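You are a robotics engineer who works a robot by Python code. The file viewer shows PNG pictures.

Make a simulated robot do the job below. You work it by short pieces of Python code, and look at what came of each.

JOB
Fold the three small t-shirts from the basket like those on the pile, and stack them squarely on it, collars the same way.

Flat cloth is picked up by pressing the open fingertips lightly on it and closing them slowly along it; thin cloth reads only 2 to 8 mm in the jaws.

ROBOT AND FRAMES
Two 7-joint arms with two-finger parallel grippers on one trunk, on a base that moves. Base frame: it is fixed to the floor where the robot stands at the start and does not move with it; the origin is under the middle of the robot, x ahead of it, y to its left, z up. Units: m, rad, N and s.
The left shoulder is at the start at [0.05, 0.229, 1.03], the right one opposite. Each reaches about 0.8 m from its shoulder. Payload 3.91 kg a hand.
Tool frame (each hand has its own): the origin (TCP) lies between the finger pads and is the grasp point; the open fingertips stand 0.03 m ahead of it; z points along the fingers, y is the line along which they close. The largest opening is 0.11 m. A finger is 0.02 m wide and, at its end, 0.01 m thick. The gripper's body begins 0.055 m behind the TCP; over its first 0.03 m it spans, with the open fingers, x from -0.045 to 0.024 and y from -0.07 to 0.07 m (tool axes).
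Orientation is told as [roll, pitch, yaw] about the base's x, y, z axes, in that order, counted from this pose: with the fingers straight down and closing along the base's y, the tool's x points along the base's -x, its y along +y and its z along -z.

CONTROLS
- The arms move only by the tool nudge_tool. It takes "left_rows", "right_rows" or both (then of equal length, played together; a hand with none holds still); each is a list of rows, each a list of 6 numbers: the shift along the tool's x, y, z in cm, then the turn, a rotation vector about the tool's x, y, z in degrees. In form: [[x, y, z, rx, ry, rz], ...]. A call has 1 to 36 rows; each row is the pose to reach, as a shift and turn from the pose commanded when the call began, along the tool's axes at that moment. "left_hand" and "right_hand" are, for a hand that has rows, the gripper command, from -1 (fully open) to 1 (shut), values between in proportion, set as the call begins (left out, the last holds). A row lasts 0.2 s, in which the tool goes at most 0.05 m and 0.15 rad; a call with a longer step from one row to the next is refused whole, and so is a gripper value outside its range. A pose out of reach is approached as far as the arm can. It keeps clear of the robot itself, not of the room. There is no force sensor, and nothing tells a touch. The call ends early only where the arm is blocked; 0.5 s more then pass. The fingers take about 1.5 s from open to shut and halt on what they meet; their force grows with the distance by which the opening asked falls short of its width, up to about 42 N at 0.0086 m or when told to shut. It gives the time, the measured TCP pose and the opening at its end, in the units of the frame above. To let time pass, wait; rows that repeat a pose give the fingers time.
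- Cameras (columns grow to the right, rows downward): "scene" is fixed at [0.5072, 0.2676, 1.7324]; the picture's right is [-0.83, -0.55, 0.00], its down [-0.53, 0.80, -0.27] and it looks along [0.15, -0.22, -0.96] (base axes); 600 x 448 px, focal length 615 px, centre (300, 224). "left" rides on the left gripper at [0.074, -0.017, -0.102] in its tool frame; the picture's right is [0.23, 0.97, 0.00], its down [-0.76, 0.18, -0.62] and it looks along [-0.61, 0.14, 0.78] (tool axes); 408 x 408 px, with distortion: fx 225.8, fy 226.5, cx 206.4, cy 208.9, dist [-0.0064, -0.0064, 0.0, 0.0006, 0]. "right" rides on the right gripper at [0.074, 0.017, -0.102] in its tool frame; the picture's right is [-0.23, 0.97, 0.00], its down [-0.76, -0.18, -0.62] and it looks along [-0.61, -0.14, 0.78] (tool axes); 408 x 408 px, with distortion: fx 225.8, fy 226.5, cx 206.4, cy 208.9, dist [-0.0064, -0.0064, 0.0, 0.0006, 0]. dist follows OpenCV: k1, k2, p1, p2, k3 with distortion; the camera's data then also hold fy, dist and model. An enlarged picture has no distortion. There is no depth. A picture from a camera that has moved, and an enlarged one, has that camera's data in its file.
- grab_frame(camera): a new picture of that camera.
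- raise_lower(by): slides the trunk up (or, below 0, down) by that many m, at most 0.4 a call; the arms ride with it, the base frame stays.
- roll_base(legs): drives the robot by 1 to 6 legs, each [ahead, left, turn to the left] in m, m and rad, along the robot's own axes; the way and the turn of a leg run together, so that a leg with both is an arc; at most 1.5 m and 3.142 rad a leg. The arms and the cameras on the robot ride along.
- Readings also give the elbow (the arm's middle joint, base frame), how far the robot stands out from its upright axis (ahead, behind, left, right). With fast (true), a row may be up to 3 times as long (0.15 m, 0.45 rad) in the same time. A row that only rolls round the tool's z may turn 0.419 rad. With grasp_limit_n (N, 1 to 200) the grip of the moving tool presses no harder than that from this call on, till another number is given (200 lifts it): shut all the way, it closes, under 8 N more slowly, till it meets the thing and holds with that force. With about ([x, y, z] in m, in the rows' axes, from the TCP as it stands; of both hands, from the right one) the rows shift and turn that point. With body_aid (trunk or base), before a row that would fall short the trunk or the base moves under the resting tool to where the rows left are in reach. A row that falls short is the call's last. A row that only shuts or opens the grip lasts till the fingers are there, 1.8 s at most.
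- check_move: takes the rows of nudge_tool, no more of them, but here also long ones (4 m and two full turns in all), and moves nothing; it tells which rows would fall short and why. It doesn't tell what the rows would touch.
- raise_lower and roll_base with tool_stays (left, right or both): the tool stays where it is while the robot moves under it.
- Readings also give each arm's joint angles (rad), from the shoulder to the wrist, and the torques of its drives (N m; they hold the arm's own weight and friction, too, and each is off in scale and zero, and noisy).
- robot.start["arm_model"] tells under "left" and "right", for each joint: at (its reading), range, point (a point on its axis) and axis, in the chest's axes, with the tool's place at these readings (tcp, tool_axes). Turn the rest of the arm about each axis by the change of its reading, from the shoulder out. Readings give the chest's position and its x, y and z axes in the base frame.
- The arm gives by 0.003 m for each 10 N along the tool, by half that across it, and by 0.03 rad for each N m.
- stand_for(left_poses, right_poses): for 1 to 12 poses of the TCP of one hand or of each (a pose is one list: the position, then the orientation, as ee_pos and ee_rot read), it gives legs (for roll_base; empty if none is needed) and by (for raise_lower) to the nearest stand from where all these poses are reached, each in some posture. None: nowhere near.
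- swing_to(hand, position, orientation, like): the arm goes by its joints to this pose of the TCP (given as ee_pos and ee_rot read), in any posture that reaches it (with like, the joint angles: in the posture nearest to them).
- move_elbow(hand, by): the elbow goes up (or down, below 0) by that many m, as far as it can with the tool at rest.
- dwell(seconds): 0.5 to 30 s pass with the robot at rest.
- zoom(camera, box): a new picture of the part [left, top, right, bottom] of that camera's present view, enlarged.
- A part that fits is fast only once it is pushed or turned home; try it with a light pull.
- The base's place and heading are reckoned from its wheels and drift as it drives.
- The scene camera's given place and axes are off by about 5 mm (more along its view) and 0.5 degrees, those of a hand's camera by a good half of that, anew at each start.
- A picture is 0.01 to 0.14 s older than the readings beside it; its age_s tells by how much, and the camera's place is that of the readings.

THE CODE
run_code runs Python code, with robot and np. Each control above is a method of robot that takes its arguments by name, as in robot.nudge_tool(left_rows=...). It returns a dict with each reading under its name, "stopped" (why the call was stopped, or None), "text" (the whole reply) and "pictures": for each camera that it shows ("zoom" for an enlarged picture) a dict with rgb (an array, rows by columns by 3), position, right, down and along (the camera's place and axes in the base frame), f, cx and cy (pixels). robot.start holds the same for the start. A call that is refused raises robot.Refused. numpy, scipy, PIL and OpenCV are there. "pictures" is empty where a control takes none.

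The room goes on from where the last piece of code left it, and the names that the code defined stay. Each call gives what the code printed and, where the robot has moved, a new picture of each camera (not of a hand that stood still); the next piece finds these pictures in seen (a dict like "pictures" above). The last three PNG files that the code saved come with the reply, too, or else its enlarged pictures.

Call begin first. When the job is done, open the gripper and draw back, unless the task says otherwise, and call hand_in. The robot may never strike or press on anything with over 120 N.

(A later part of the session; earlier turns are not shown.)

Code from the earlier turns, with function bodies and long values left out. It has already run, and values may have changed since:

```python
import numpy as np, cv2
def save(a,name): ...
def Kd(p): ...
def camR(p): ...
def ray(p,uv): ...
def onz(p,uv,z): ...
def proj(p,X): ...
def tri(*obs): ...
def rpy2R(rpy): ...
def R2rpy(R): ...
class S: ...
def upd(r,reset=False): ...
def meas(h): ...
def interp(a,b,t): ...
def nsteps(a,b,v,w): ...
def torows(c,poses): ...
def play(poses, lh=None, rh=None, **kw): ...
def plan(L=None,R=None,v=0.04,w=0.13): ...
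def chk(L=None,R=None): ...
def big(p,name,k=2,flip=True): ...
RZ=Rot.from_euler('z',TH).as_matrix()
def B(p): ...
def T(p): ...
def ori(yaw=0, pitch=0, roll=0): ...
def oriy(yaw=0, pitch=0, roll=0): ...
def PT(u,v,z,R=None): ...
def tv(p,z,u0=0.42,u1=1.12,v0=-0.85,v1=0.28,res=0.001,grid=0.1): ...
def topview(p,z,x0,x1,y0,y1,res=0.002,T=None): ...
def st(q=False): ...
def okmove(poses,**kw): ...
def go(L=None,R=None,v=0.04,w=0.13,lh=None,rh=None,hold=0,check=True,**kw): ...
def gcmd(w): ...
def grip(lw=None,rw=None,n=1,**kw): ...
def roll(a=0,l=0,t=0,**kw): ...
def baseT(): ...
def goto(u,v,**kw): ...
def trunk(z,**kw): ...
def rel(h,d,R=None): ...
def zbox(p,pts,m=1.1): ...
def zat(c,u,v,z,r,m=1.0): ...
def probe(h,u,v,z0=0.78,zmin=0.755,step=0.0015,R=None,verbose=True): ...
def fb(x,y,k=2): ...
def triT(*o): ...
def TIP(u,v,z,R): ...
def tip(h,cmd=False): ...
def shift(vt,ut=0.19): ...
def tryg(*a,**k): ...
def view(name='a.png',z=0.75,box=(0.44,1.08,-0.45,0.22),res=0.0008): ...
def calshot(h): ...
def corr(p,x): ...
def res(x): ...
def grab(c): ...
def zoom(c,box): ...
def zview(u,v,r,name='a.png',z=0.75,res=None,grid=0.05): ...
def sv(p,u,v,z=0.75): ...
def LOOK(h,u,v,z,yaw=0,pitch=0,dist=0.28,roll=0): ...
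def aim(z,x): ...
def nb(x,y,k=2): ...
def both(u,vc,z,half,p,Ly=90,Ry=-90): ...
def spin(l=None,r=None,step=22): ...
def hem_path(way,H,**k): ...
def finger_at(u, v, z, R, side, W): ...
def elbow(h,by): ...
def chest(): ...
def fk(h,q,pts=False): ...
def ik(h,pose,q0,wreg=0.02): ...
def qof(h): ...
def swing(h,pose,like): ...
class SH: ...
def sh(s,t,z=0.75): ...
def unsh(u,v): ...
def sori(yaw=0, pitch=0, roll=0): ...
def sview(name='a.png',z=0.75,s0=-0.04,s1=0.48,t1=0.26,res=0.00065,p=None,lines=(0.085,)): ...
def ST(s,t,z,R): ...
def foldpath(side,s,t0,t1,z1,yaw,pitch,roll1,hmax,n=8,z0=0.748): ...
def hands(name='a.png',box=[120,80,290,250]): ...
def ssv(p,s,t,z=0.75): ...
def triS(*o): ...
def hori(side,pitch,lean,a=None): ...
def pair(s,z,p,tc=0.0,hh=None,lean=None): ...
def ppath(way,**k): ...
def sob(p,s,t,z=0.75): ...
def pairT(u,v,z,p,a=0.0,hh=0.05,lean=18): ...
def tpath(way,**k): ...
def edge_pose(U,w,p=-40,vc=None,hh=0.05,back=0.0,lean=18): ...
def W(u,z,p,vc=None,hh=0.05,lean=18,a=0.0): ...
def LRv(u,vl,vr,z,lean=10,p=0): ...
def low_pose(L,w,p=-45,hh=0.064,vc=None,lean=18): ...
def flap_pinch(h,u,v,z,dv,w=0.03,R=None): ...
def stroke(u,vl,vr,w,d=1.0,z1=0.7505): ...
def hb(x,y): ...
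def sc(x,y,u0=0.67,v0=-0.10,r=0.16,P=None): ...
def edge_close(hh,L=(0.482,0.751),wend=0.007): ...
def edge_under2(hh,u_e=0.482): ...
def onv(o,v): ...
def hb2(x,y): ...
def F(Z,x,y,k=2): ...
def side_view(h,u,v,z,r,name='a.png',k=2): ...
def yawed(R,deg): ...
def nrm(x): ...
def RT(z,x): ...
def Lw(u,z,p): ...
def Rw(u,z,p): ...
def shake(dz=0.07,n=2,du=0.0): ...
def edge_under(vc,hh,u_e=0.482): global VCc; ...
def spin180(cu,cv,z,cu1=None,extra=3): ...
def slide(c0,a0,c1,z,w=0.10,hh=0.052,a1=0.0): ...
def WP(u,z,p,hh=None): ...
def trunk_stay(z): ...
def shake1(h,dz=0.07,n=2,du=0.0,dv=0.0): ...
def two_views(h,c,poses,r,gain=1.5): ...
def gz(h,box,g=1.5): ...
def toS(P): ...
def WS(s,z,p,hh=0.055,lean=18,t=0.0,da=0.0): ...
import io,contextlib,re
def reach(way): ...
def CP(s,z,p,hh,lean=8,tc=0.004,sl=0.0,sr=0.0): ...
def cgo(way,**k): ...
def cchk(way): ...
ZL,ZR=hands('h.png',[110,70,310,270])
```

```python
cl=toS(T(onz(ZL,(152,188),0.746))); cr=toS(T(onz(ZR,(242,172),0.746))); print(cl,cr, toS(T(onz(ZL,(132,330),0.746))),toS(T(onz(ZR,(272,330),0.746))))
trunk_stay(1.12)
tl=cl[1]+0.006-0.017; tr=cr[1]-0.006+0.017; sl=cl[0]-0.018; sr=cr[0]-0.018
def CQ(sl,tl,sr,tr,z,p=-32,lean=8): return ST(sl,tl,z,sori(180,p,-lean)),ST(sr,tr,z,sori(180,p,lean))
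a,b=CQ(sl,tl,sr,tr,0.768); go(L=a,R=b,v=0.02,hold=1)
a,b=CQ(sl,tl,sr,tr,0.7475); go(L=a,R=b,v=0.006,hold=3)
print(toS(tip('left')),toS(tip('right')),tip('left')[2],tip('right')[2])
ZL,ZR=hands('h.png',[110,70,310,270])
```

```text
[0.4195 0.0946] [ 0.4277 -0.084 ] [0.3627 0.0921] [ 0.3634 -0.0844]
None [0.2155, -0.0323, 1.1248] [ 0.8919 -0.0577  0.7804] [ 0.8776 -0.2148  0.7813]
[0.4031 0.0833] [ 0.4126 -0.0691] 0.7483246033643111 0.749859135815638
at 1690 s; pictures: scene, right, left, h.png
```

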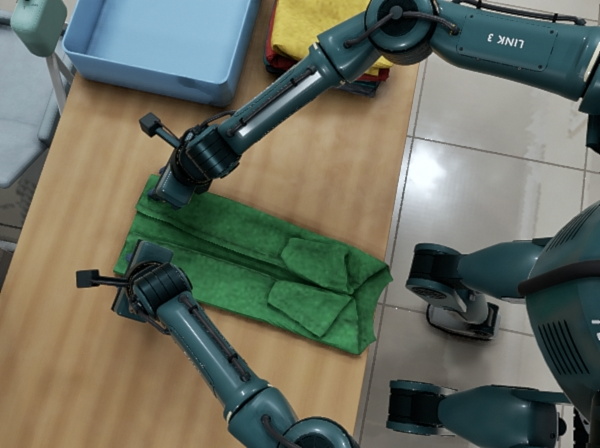

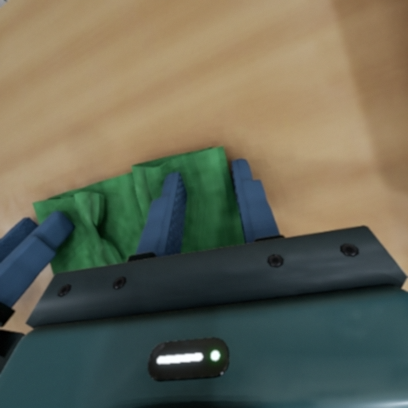

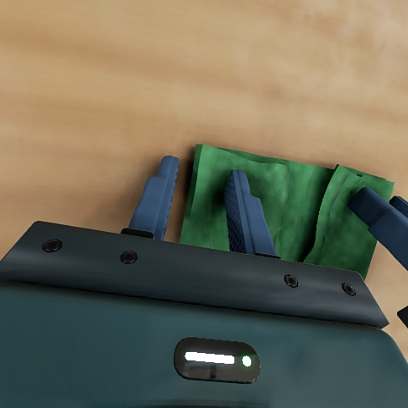

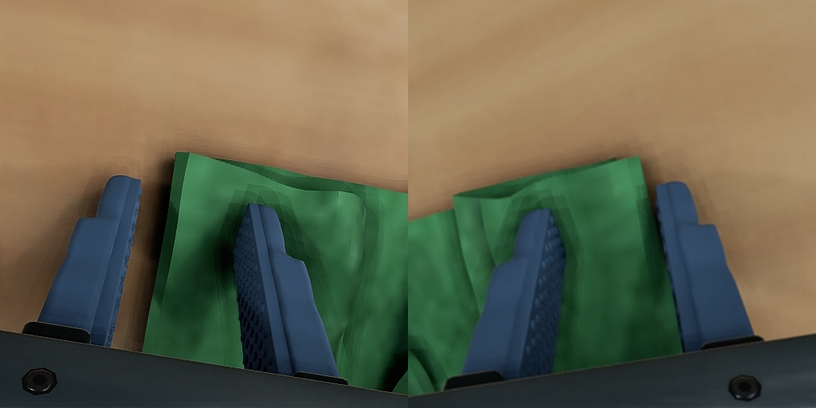

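```python
go(L=ST(sl,tl,0.7465,sori(180,-32,-8)),R=ST(sr,tr,0.745,sori(180,-32,8)),v=0.003,hold=1)
go(L=[ST(sl,tl-0.003*k,0.7465,sori(180,-32,-8)) for k in (1,2,3,4)],R=[ST(sr,tr+0.0028*k,0.745,sori(180,-32,8)) for k in (1,2,3,4)],lh=1,rh=1,hold=5,grasp_limit_n=18)
print(S.last['left_grip_width'],S.last['right_grip_width'])
tl2=tl-0.011; tr2=tr+0.010
a,b=CQ(sl-0.003,tl2,sr-0.003,tr2,0.785); go(L=a,R=b,v=0.008,hold=2)
print(S.last['left_grip_width'],S.last['right_grip_width'],toS(tip('left')),toS(tip('right')))
ZL,ZR=hands('h.png',[70,70,350,350])
```

```text
0.0031 0.0042
0.0038 0.0043 [0.3984 0.0734] [ 0.4093 -0.0606]
at 1694 s; pictures: scene, right, left, h.png
```

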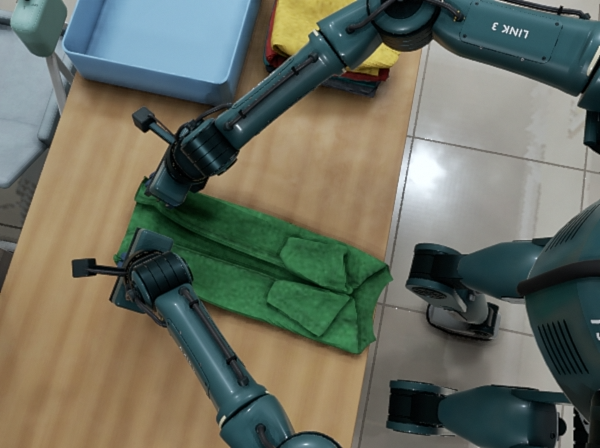

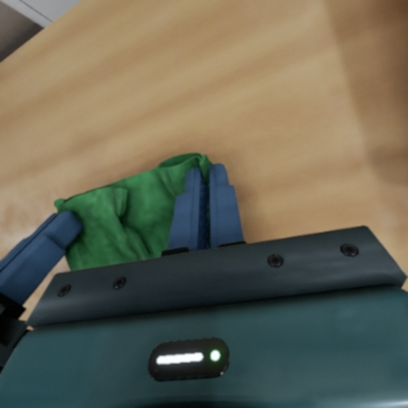

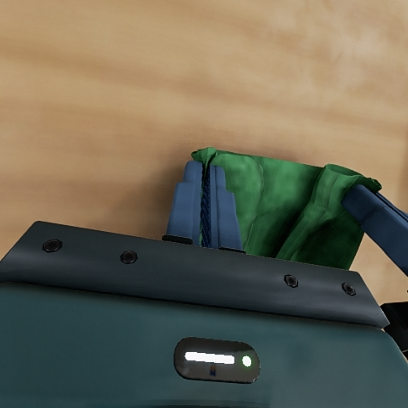

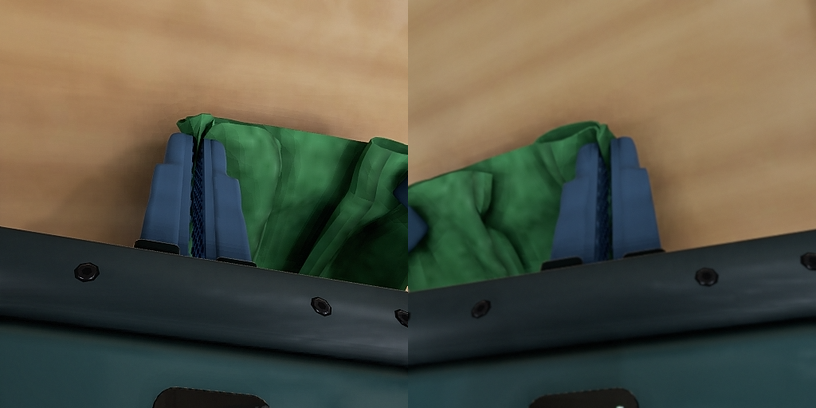

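```python
def CF(s,z,p,d=0.004,hh=0.0675,tc=0.006,lean=8): return ST(s-d,tc+hh,z,sori(180,p,-lean)),ST(s+d,tc-hh,z,sori(180,p,lean))
def fgo(way,**k):
    LR=[CF(*w) for w in way]; return go([a for a,b in LR],[b for a,b in LR],**k)
def fchk(way):
    LR=[CF(*w) for w in way]; chk(L=[a for a,b in LR],R=[b for a,b in LR])
fgo([(0.375,0.825,-33,0.004),(0.32,0.872,-36,0.003)],v=0.018,hold=1)
trunk_stay(1.20)
rest=[(0.26,0.905,-39,0.002,0.068),(0.205,0.917,-42,0.0,0.068),(0.15,0.90,-44,0.0,0.068,0.005),(0.10,0.862,-45,-0.001,0.068,0.005),(0.065,0.812,-45,-0.002,0.068,0.004),(0.052,0.776,-45,-0.002,0.068,0.004)]
fchk(rest)
print(S.last['left_grip_width'],S.last['right_grip_width'])
ZL,ZR=hands('h.png',[40,40,380,380])
```

```text
None [0.2159, -0.0315, 1.1995] [ 0.7985 -0.0576  0.8718] [ 0.7908 -0.1908  0.873 ]
every row is in reach
0.0038 0.0043
at 1698 s; pictures: scene, right, left, h.png
```

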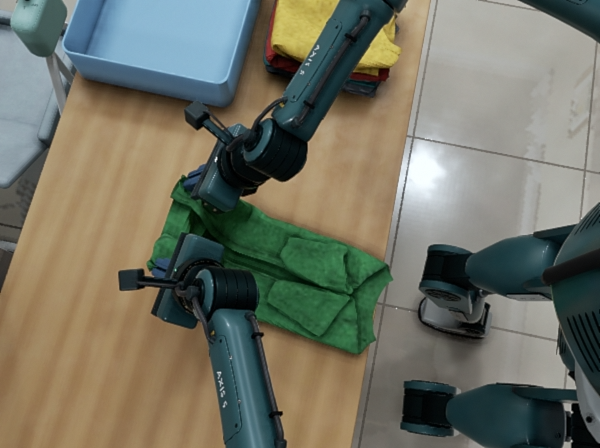

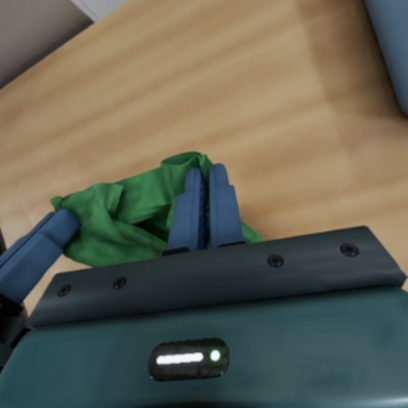

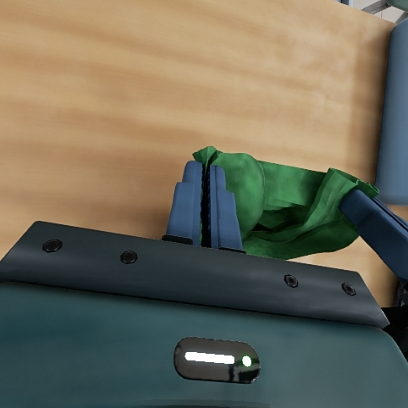

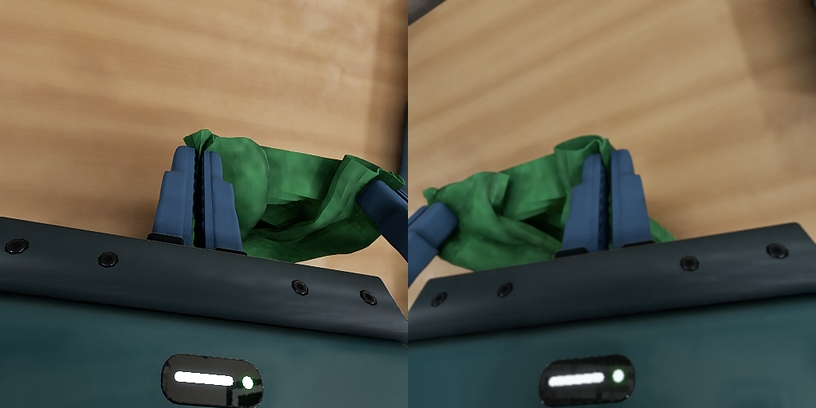

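```python
fgo(rest,v=0.03,hold=2)
print(S.last['left_grip_width'],S.last['right_grip_width'],toS(tip('left')),toS(tip('right')))
ZL,ZR=hands('h.png',[40,0,380,340])
p=sview('a.png',z=0.76,t1=0.16,s1=0.28,res=0.0004)
```

```text
0.0034 0.0043 [0.0559 0.0723] [ 0.0535 -0.0615]
at 1702 s; pictures: scene, right, left, h.png, a.png
```

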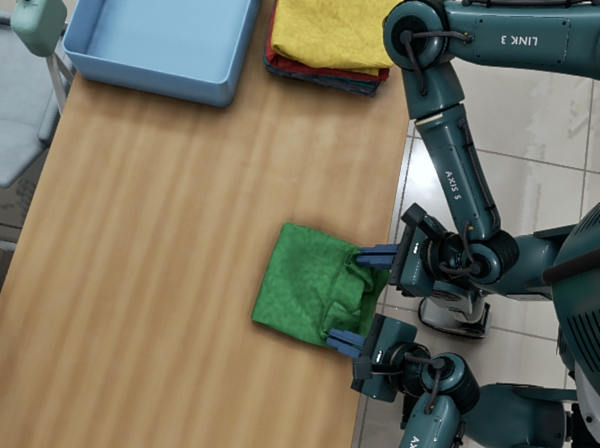

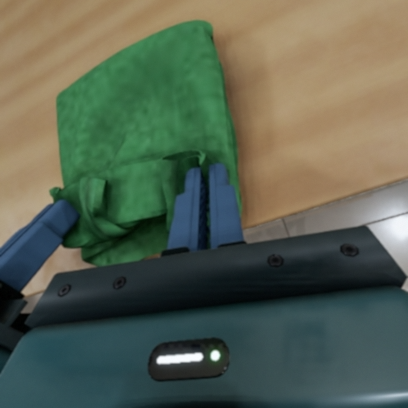

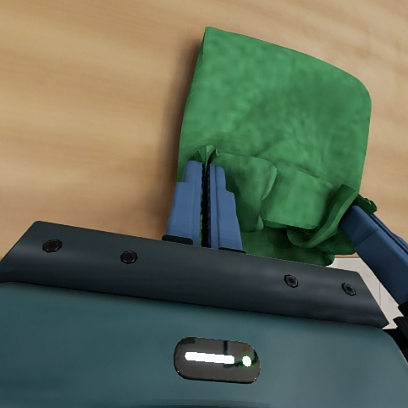

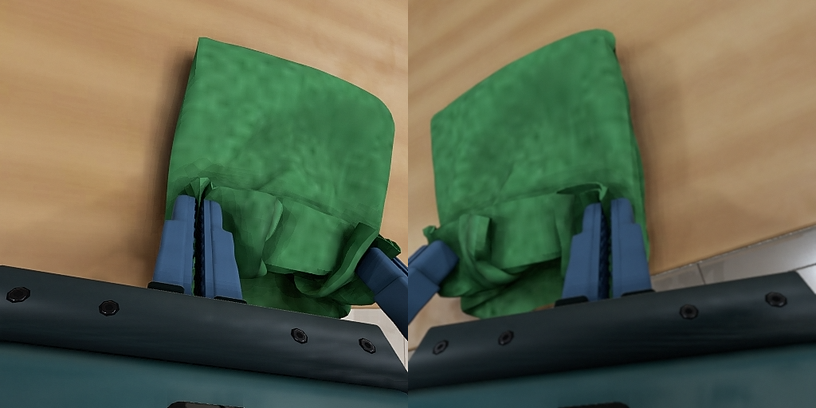

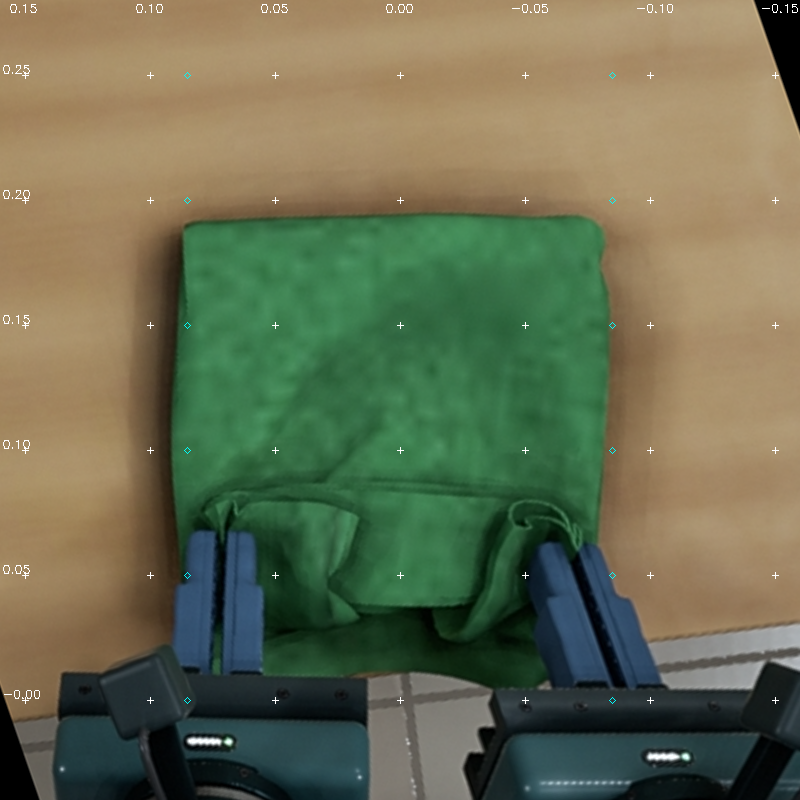

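```python
fgo([(0.075,0.815,-45,-0.002,0.068,0.004),(0.115,0.865,-45,-0.001,0.068,0.004),(0.17,0.90,-45,0,0.068,0.004),(0.245,0.895,-45,0.001,0.068,0.004)],v=0.025,hold=1)
trunk_stay(1.27)
for p in (-60,-70,-80):
    print(p); fchk([(0.20,0.91,(p-45)/2,0,0.068,0.003),(0.15,0.885,p,0,0.068,0.003),(0.105,0.84,p,0,0.068,0.003),(0.075,0.80,p,0,0.068,0.003),(0.065,0.785,p,0,0.068,0.003)])
```

```text
None [0.2151, -0.0327, 1.2696] [ 0.727  -0.0507  0.8953] [ 0.7142 -0.1824  0.8947]
-60
every row is in reach
-70
every row is in reach
-80
left hand would fall short: row 5 (row 5: the arm would meet the robot's body; short by 0.003 m and 0.0 rad; the last pose is in reach with the trunk moved by -0.05 m; with body_aid the robot looks for a place from which the rows are in reach)
right hand would fall short: row 5 (row 5: the arm would meet the robot's body; short by 0.017 m and 0.0 rad; no clear posture reaches the last pose from here; it does with the base -0.071 m ahead and 0.071 to the left; it does with the tool turned by [-0.052, 0.017, -0.262] rad about the base axes; with body_aid the robot looks for a place from which the rows are in reach)
at 1707 s; pictures: scene, right, left
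```

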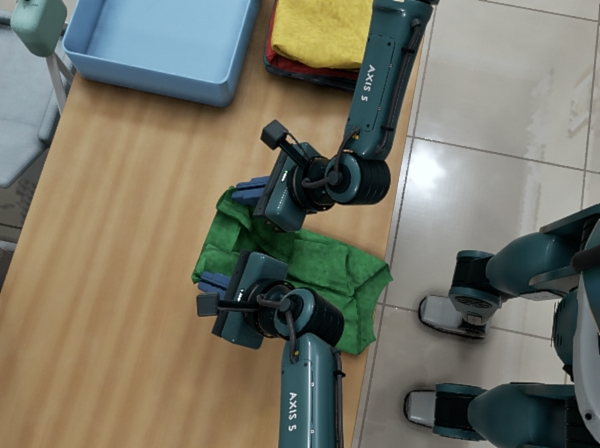

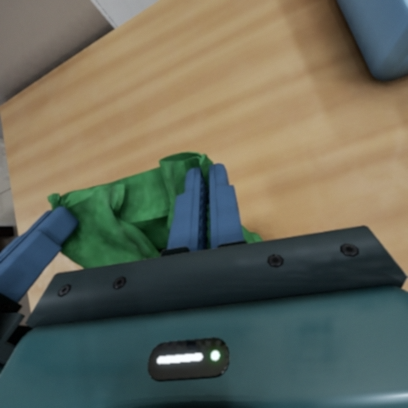

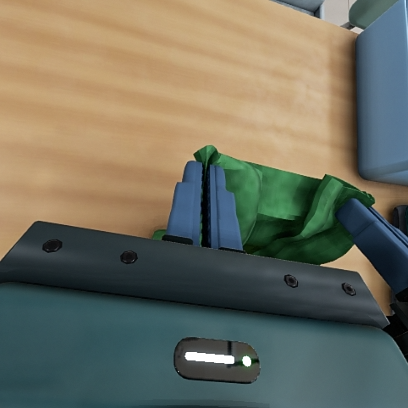

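```python
fgo([(0.20,0.908,-60,0,0.068,0.004),(0.155,0.885,-72,0,0.068,0.004),(0.11,0.84,-76,-0.001,0.068,0.004),(0.082,0.80,-76,-0.002,0.068,0.004),(0.075,0.785,-76,-0.002,0.068,0.004)],v=0.028,hold=2)
print(S.last['left_grip_width'],S.last['right_grip_width'],toS(tip('left')),toS(tip('right')))
ZL,ZR=hands('h.png',[40,0,380,340])
p=sview('a.png',z=0.76,t1=0.16,s1=0.28,res=0.0004)
```

```text
0.0034 0.0043 [0.0812 0.0711] [ 0.0778 -0.0618]
at 1710 s; pictures: scene, right, left, h.png, a.png
```

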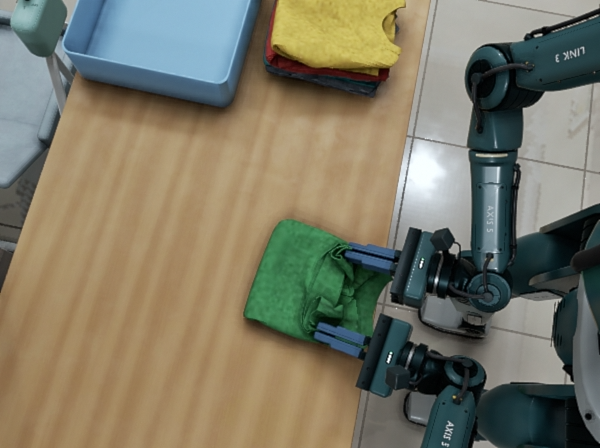

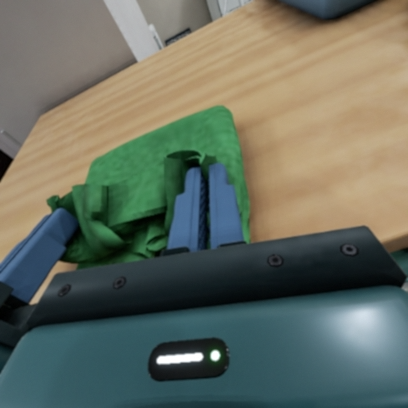

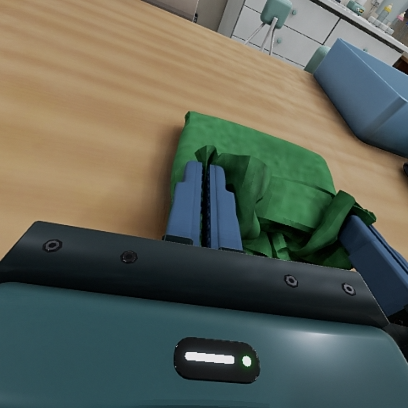

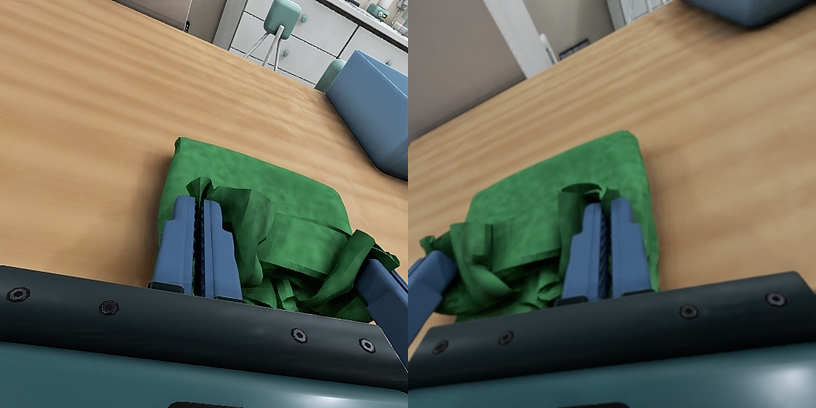

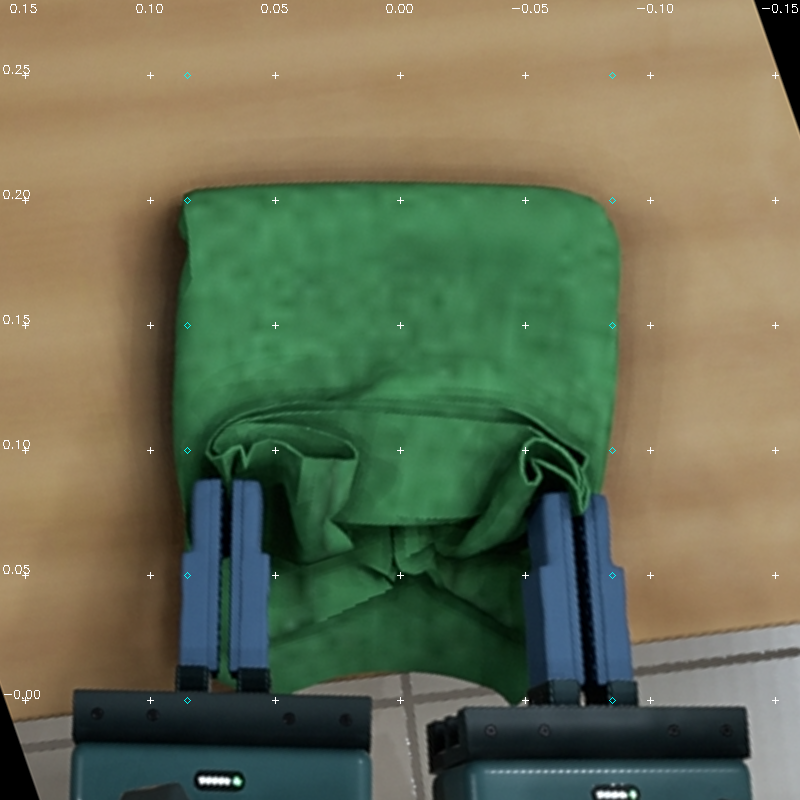

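```python
fgo([(0.086,0.815,-78,-0.002,0.074,0.004)],v=0.012,hold=3)
ZL,ZR=hands('h.png',[40,0,380,340])
p=sview('b.png',z=0.76,t1=0.16,s1=0.28,res=0.0004)
print(S.last['left_grip_width'],S.last['right_grip_width'],toS(tip('left')),toS(tip('right')))
```

```text
0.0034 0.0043 [0.0908 0.0761] [ 0.0886 -0.0677]
at 1711 s; pictures: scene, right, left, h.png, b.png
```

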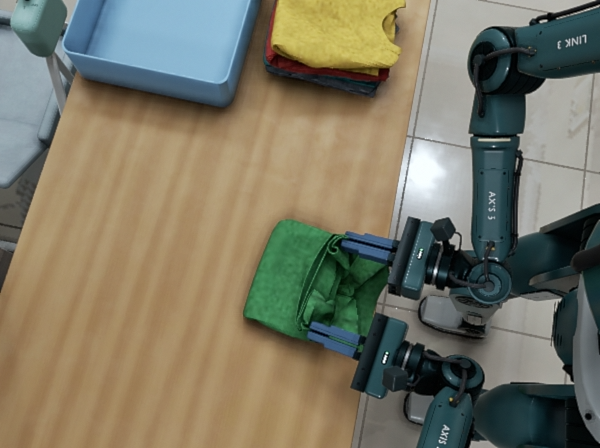

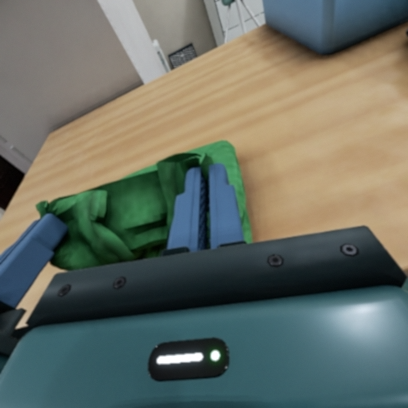

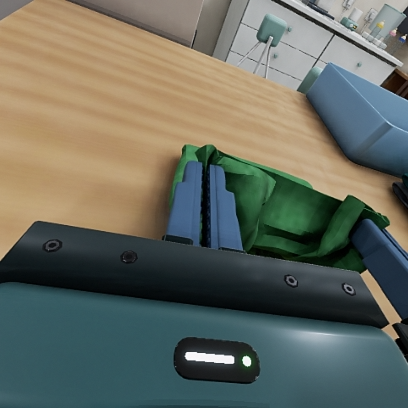

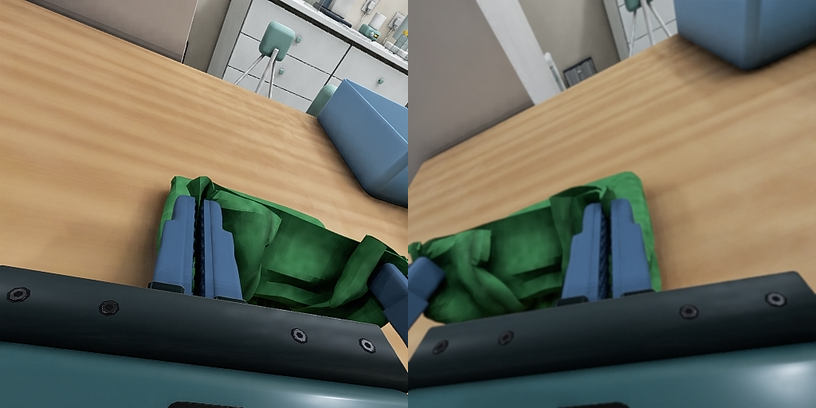

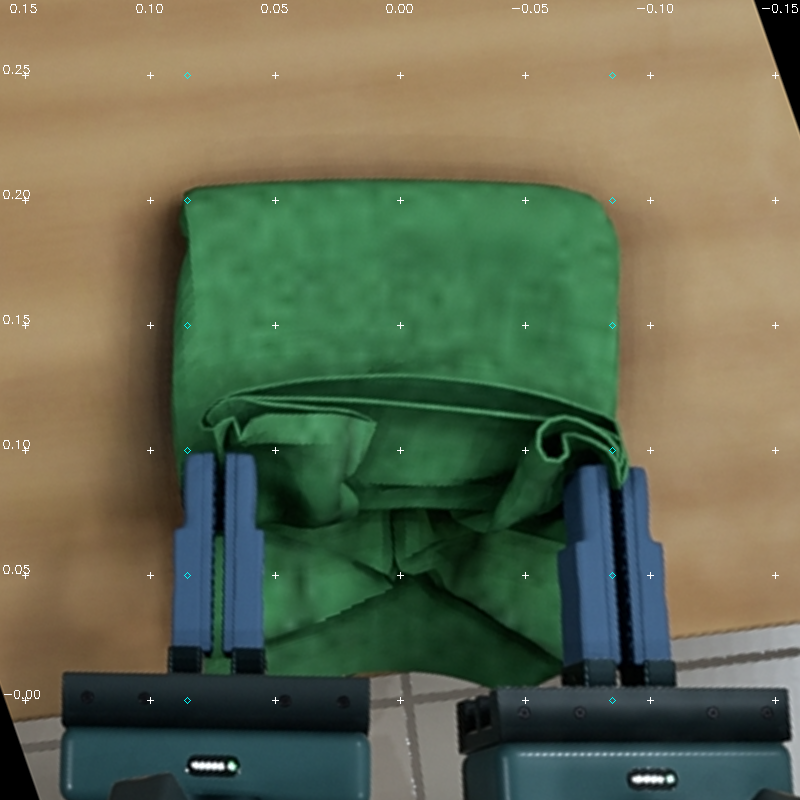

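```python
fgo([(0.078,0.812,-78,-0.002,0.074,0.004)],v=0.012,hold=1)
fgo([(0.066,0.818,-74,-0.002,0.076,0.004),(0.05,0.835,-65,-0.002,0.08,0.004)],v=0.02,lh=gcmd(0.03),rh=gcmd(0.03),hold=3,grasp_limit_n=200)
fgo([(0.05,0.88,-45,0,0.15,0.004)],v=0.04,hold=2)
ZL,ZR=hands('h.png',[40,0,380,340])
p=sview('b.png',z=0.76,t1=0.16,s1=0.28,res=0.0004)
```

```text
Traceback (most recent call last):
  File "code332", line 2, in <module>
    fgo([(0.066,0.818,-74,-0.002,0.076,0.004),(0.05,0.835,-65,-0.002,0.08,0.004)],v=0.02,lh=gcmd(0.03),rh=gcmd(0.03),hold=3,grasp_limit_n=200)
    ~~~^^^^^^^^^^^^^^^^^^^^^^^^^^^^^^^^^^^^^^^^^^^^^^^^^^^^^^^^^^^^^^^^^^^^^^^^^^^^^^^^^^^^^^^^^^^^^^^^^^^^^^^^^^^^^^^^^^^^^^^^^^^^^^^^^^^^^^^
  File "code327", line 3, in fgo
    LR=[CF(*w) for w in way]; return go([a for a,b in LR],[b for a,b in LR],**k)
                                     ~~^^^^^^^^^^^^^^^^^^^^^^^^^^^^^^^^^^^^^^^^^
RuntimeError: not moved: right hand would fall short: row 1, 2, 3 (row 1: the arm would meet the robot's body; short by 0.013 m and 0.07 rad; no clear posture reaches the last pose from here; it does with the base -0.071 m ahead and 0.071 to the left; it does with the tool turned by [-0.122, 0.0, -0.227] rad about the base axes; with body_aid the robot looks for a place from which the rows are in reach)
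at 1712 s; pictures: scene, right, left
```

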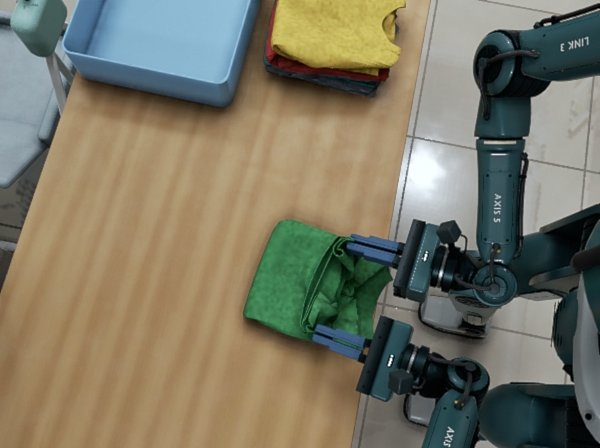

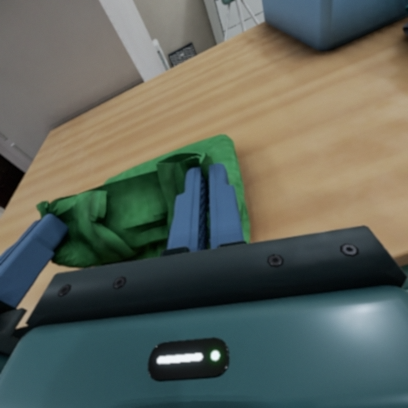

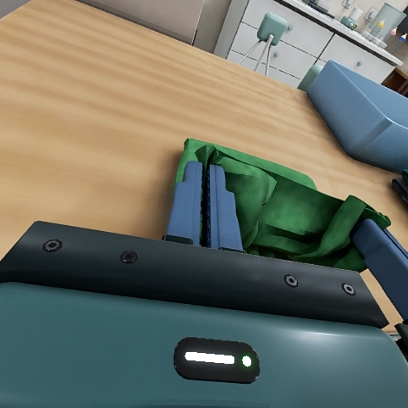

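```python
fgo([(0.078,0.815,-77,-0.002,0.076,0.004)],v=0.02,lh=gcmd(0.03),rh=gcmd(0.03),hold=4,grasp_limit_n=200)
ZL,ZR=hands('h.png',[40,0,380,340])
fgo([(0.08,0.84,-65,-0.002,0.085,0.004),(0.08,0.89,-45,0,0.16,0.004)],v=0.03,hold=2)
p=sview('b.png',z=0.76,t1=0.16,s1=0.28,res=0.0004)
```

```text
at 1715 s; pictures: scene, right, left, h.png, b.png
```

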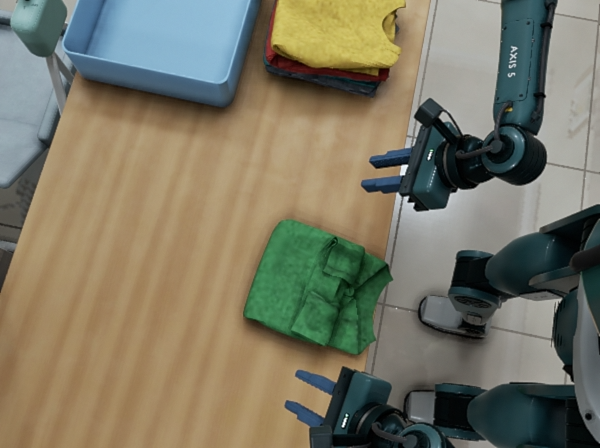

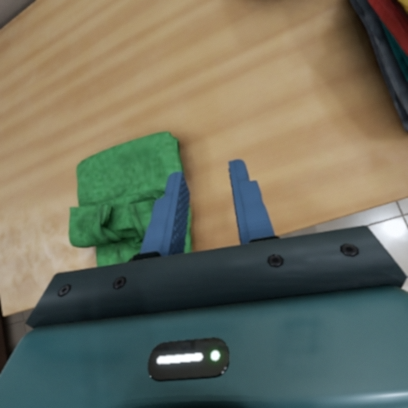

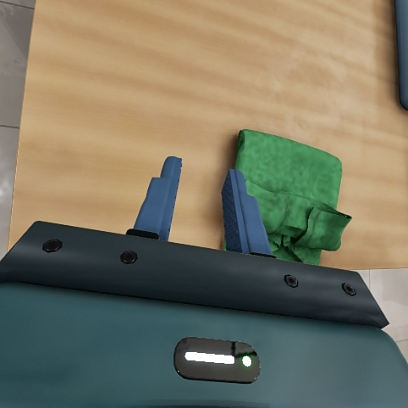

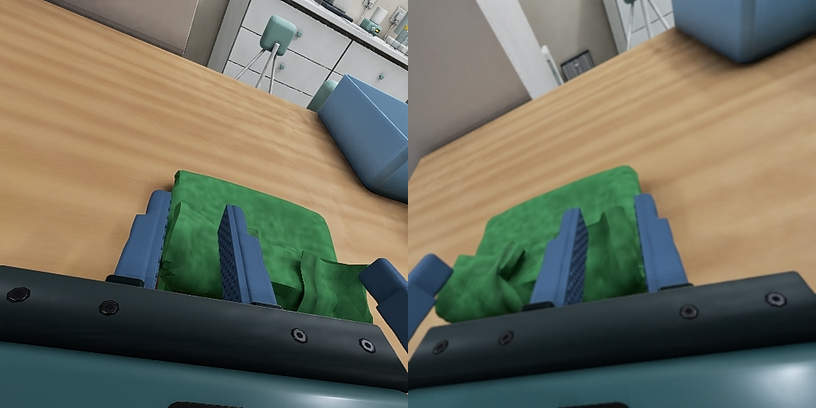

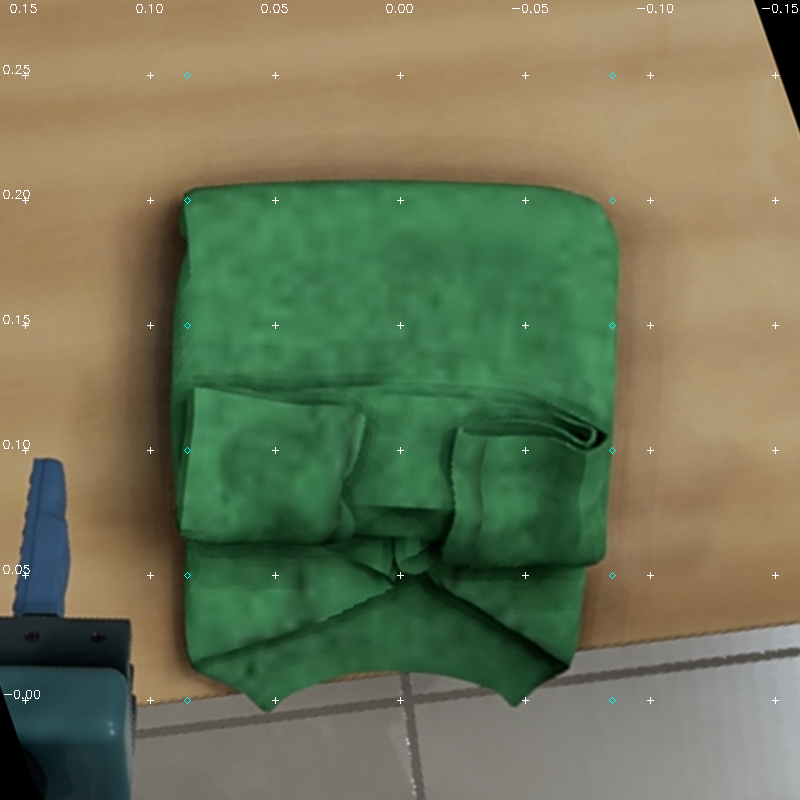

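```python
go(L=[TIP(0.60,0.07,0.90,ori(-140,-25)),ST(0.11,0.13,0.82,hori(1,0,35))],R=[TIP(0.58,-0.28,0.90,ori(130,-25)),ST(0.11,-0.13,0.82,hori(-1,0,35))],v=0.04,w=0.13,hold=2,lh=gcmd(0.09),rh=gcmd(0.09))
ZL=zat('left',*sh(0.11,0.03,0.765),0.075); ZR=zat('right',*sh(0.11,-0.03,0.765),0.075)
def two(ZL,ZR,name='h.png',g=1.3,flip=True):
    f=lambda Z:(Z['rgb'][::-1,::-1] if flip else Z['rgb'])
    save(np.clip(cv2.resize(np.hstack([f(ZL),f(ZR)]),None,fx=2,fy=2,interpolation=cv2.INTER_CUBIC)*g,0,255).astype(np.uint8),name)
two(ZL,ZR)
Zs=zat('scene',*sh(0.11,0.0,0.765),0.10); save(np.clip(Zs['rgb']*1.3,0,255).astype(np.uint8),'s.png')
```

```text
at 1719 s; pictures: scene, right, left, h.png, s.png
```

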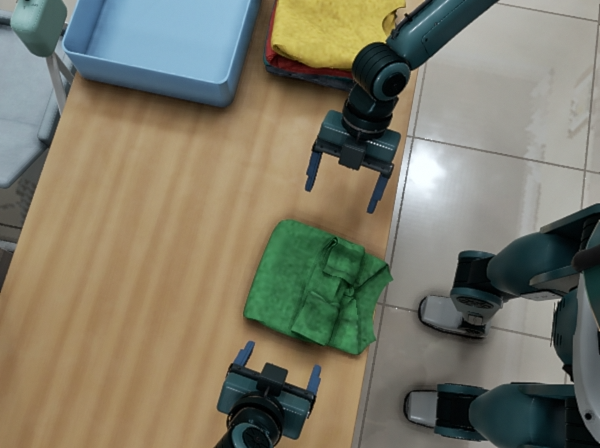

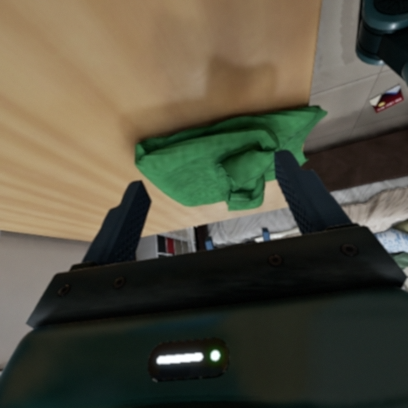

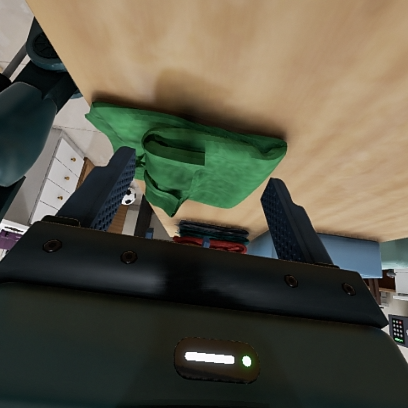

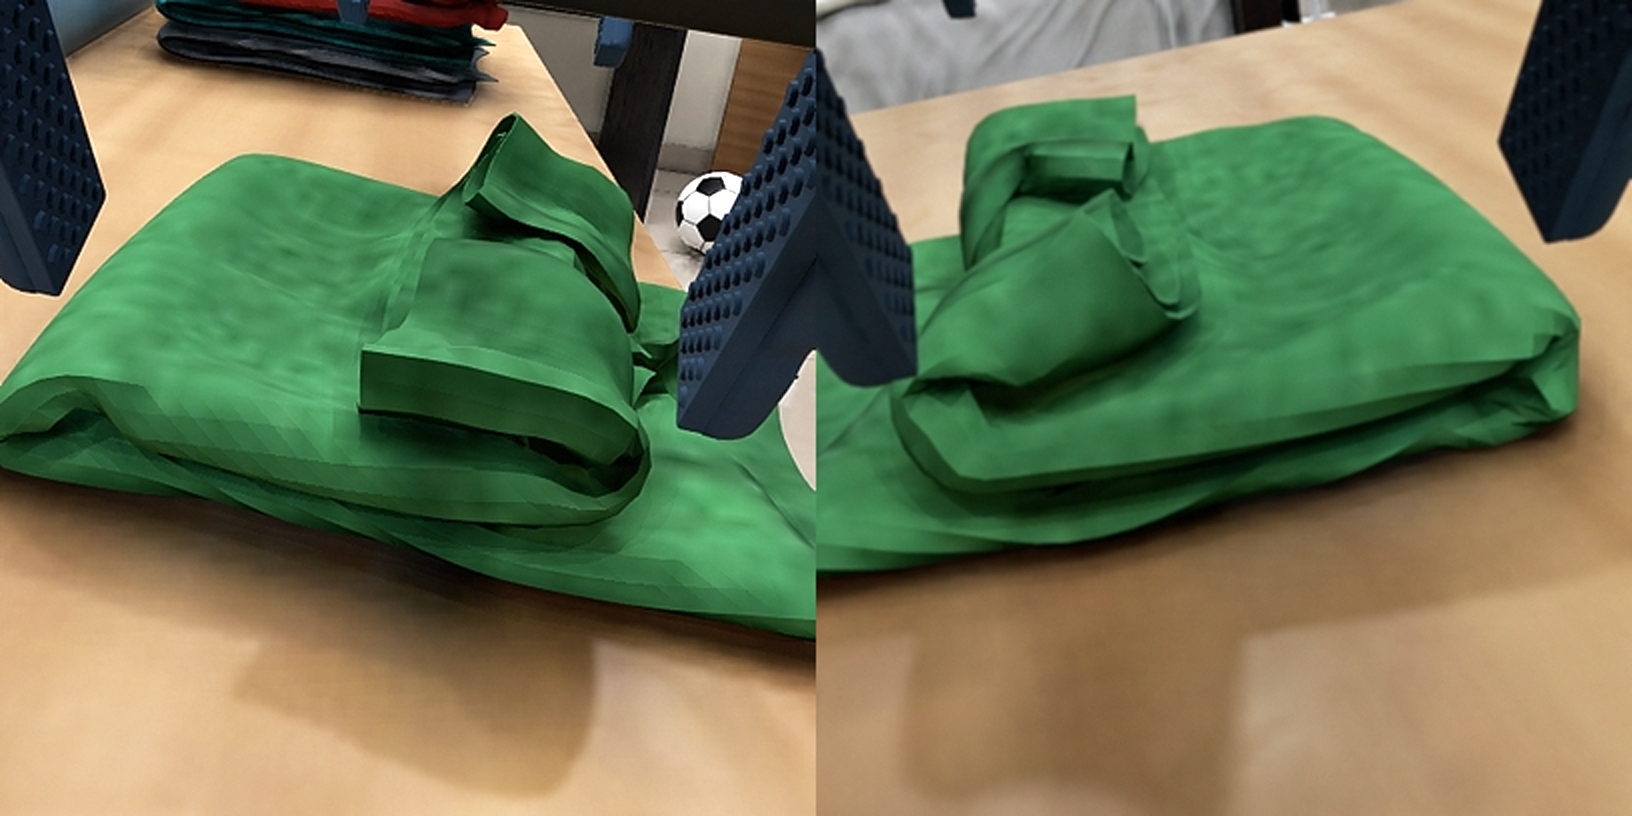

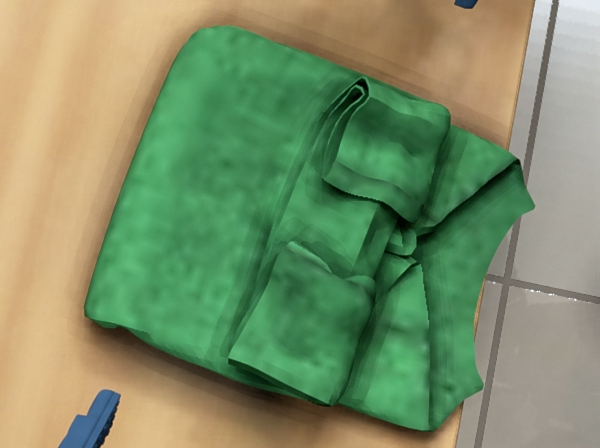

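```python
for a,b,c in [((362,350),(318,96),(229,360)),((515,114),(289,195),(365,78))]:
    X,e=triT(F(ZL,*a),F(ZR,*b)); print(np.round(toS(X),3),round(X[2],4),e)
for (Z,a,t) in [(ZL,(360,408),0.088),(ZL,(330,420),0.08),(ZL,(650,470),0.088),(ZR,(380,300),-0.02),(ZR,(400,380),-0.07)]:
    # intersect with the plane t=const
    best=min([(abs(toS(T(onz(*F(Z,*a),z)))[1]-t),z) for z in np.arange(0.74,0.82,0.0005)])[1]
    print(a,np.round(toS(T(onz(*F(Z,*a),best))),3),round(best,4))
```

```text
[0.117 0.083] 0.7896 [0.0016, 0.0016]
[ 0.098 -0.055] 0.8088 [0.0036, 0.0036]
(360, 408) [0.114 0.088] 0.7795
(330, 420) [0.12 0.08] 0.7705
(650, 470) [0.058 0.088] 0.78
(380, 300) [ 0.12 -0.02] 0.764
(400, 380) [ 0.117 -0.07 ] 0.7705
at 1719 s; pictures: none, as the robot has not moved
```

```python
def WS(s,z,p,hh=0.058,lean=18,t=0.004,da=0.0):
    P=sh(s,t,z); return (P[0],P[1],z,p,SH.a+np.radians(da),hh,lean)
tpath([WS(0.15,0.84,0,0.08),WS(0.15,0.80,0)],v=0.03,lh=gcmd(0.002),rh=gcmd(0.002),hold=4)
tpath([WS(0.145,0.777,0)],v=0.01,hold=1)
tpath([WS(0.11,0.778,-5),WS(0.08,0.782,-15)],v=0.01,hold=1)
ZL,ZR=hands('h1.png',[70,40,350,320])
tpath([WS(0.055,0.785,-22),WS(0.03,0.783,-25)],v=0.01,hold=2)
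ZL,ZR=hands('h2.png',[70,40,350,320])
```

```text
at 1726 s; pictures: scene, right, left, h1.png, h2.png
```

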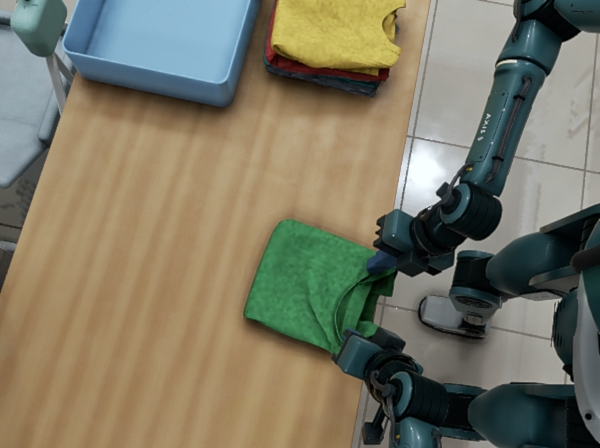

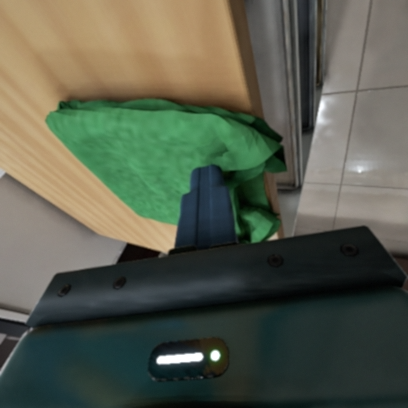

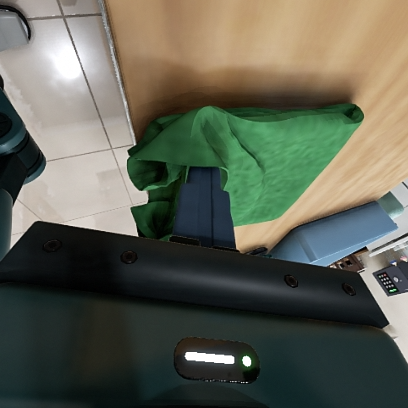

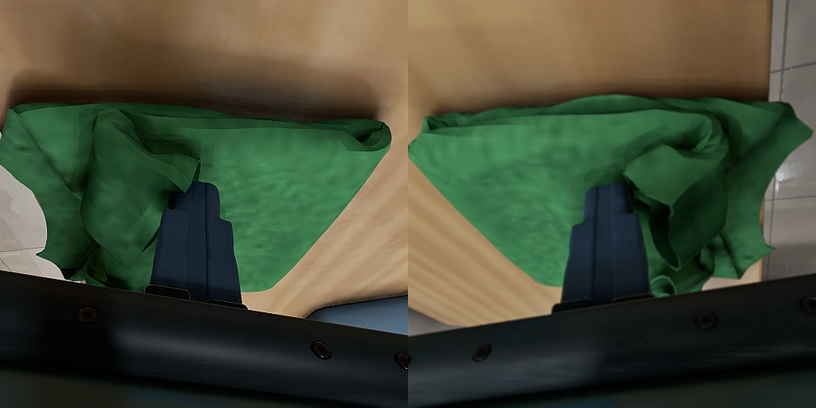

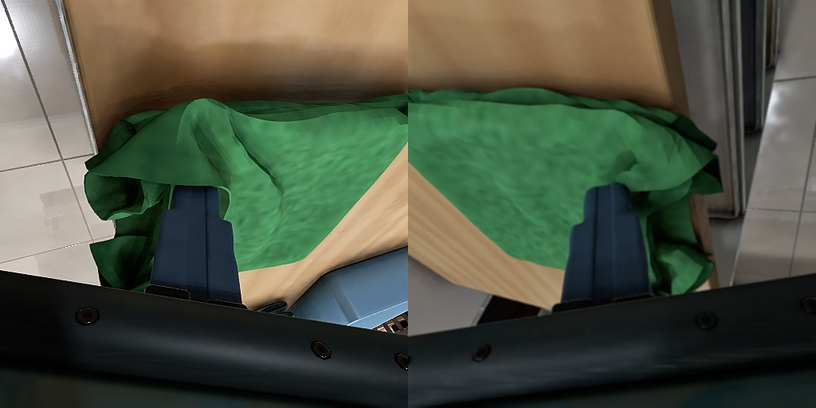

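```python
Zs=zat('scene',*sh(0.07,0.0,0.765),0.09); save(np.clip(Zs['rgb']*1.4,0,255).astype(np.uint8),'s.png')
ZL=zoom('left',[110,80,290,260]); ZR=zoom('right',[130,80,310,260]); two(ZL,ZR,g=1.5)
```

```text
at 1726 s; pictures: s.png, h.png
```

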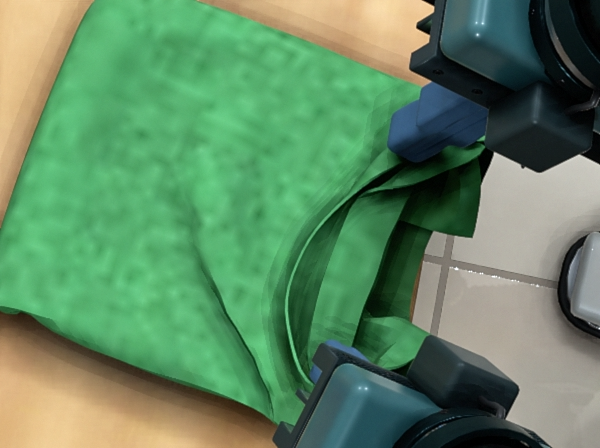

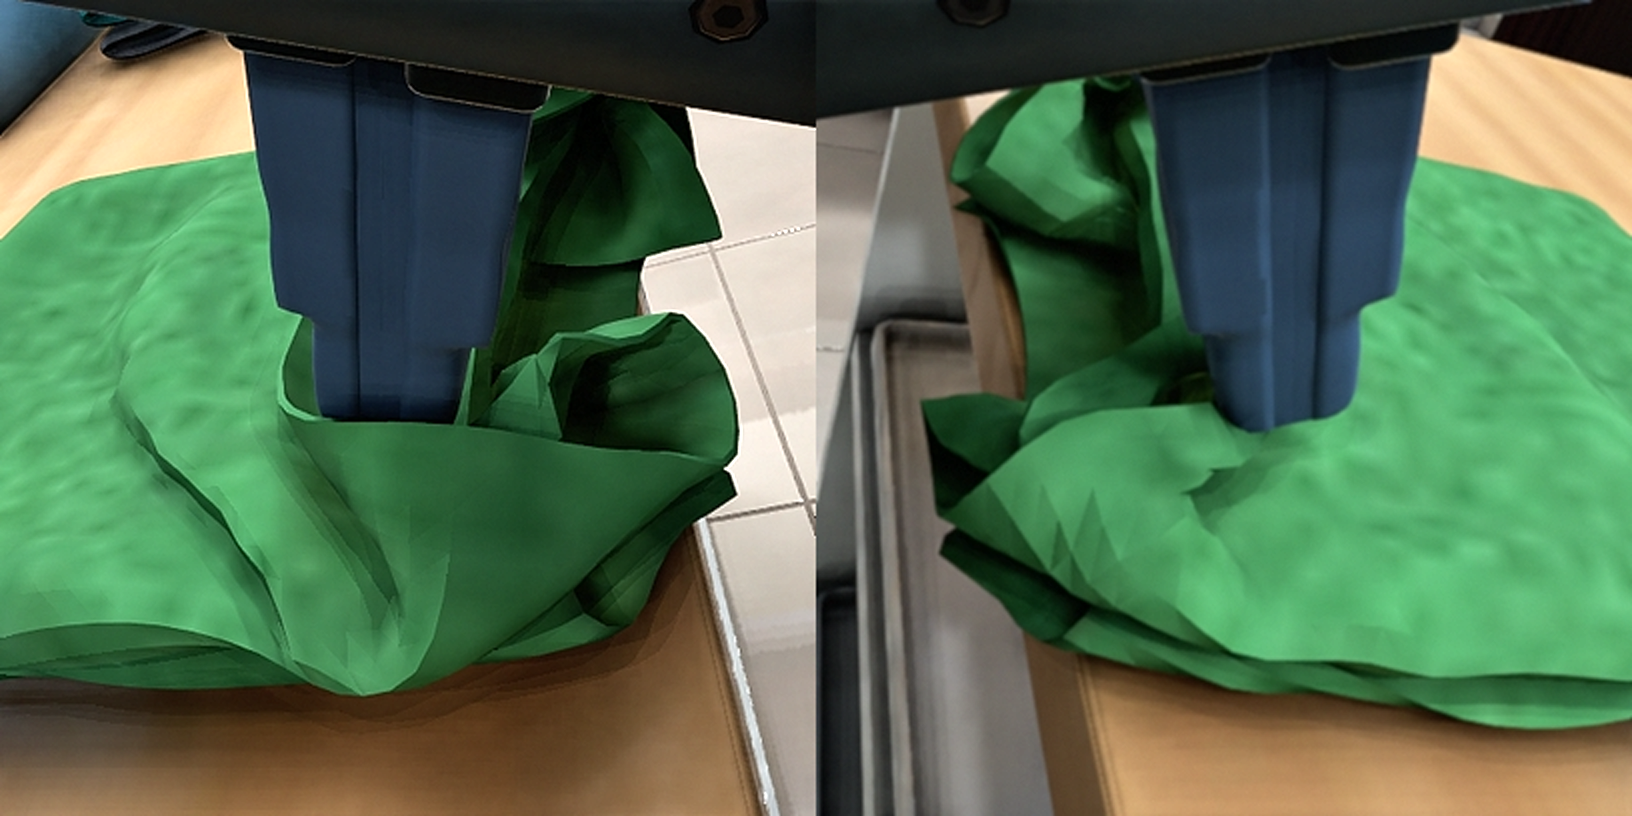

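```python
tpath([WS(0.018,0.80,-25),WS(0.012,0.83,-20)],v=0.012,hold=1)
tpath([WS(0.09,0.86,0,0.15)],v=0.035,hold=2)
p=sview('b.png',z=0.76,t1=0.14,s1=0.25,res=0.00035)
ZL=zat('left',*sh(0.07,0.03,0.765),0.075); ZR=zat('right',*sh(0.07,-0.03,0.765),0.075); two(ZL,ZR)
```

```text
at 1728 s; pictures: scene, right, left, b.png, h.png
```

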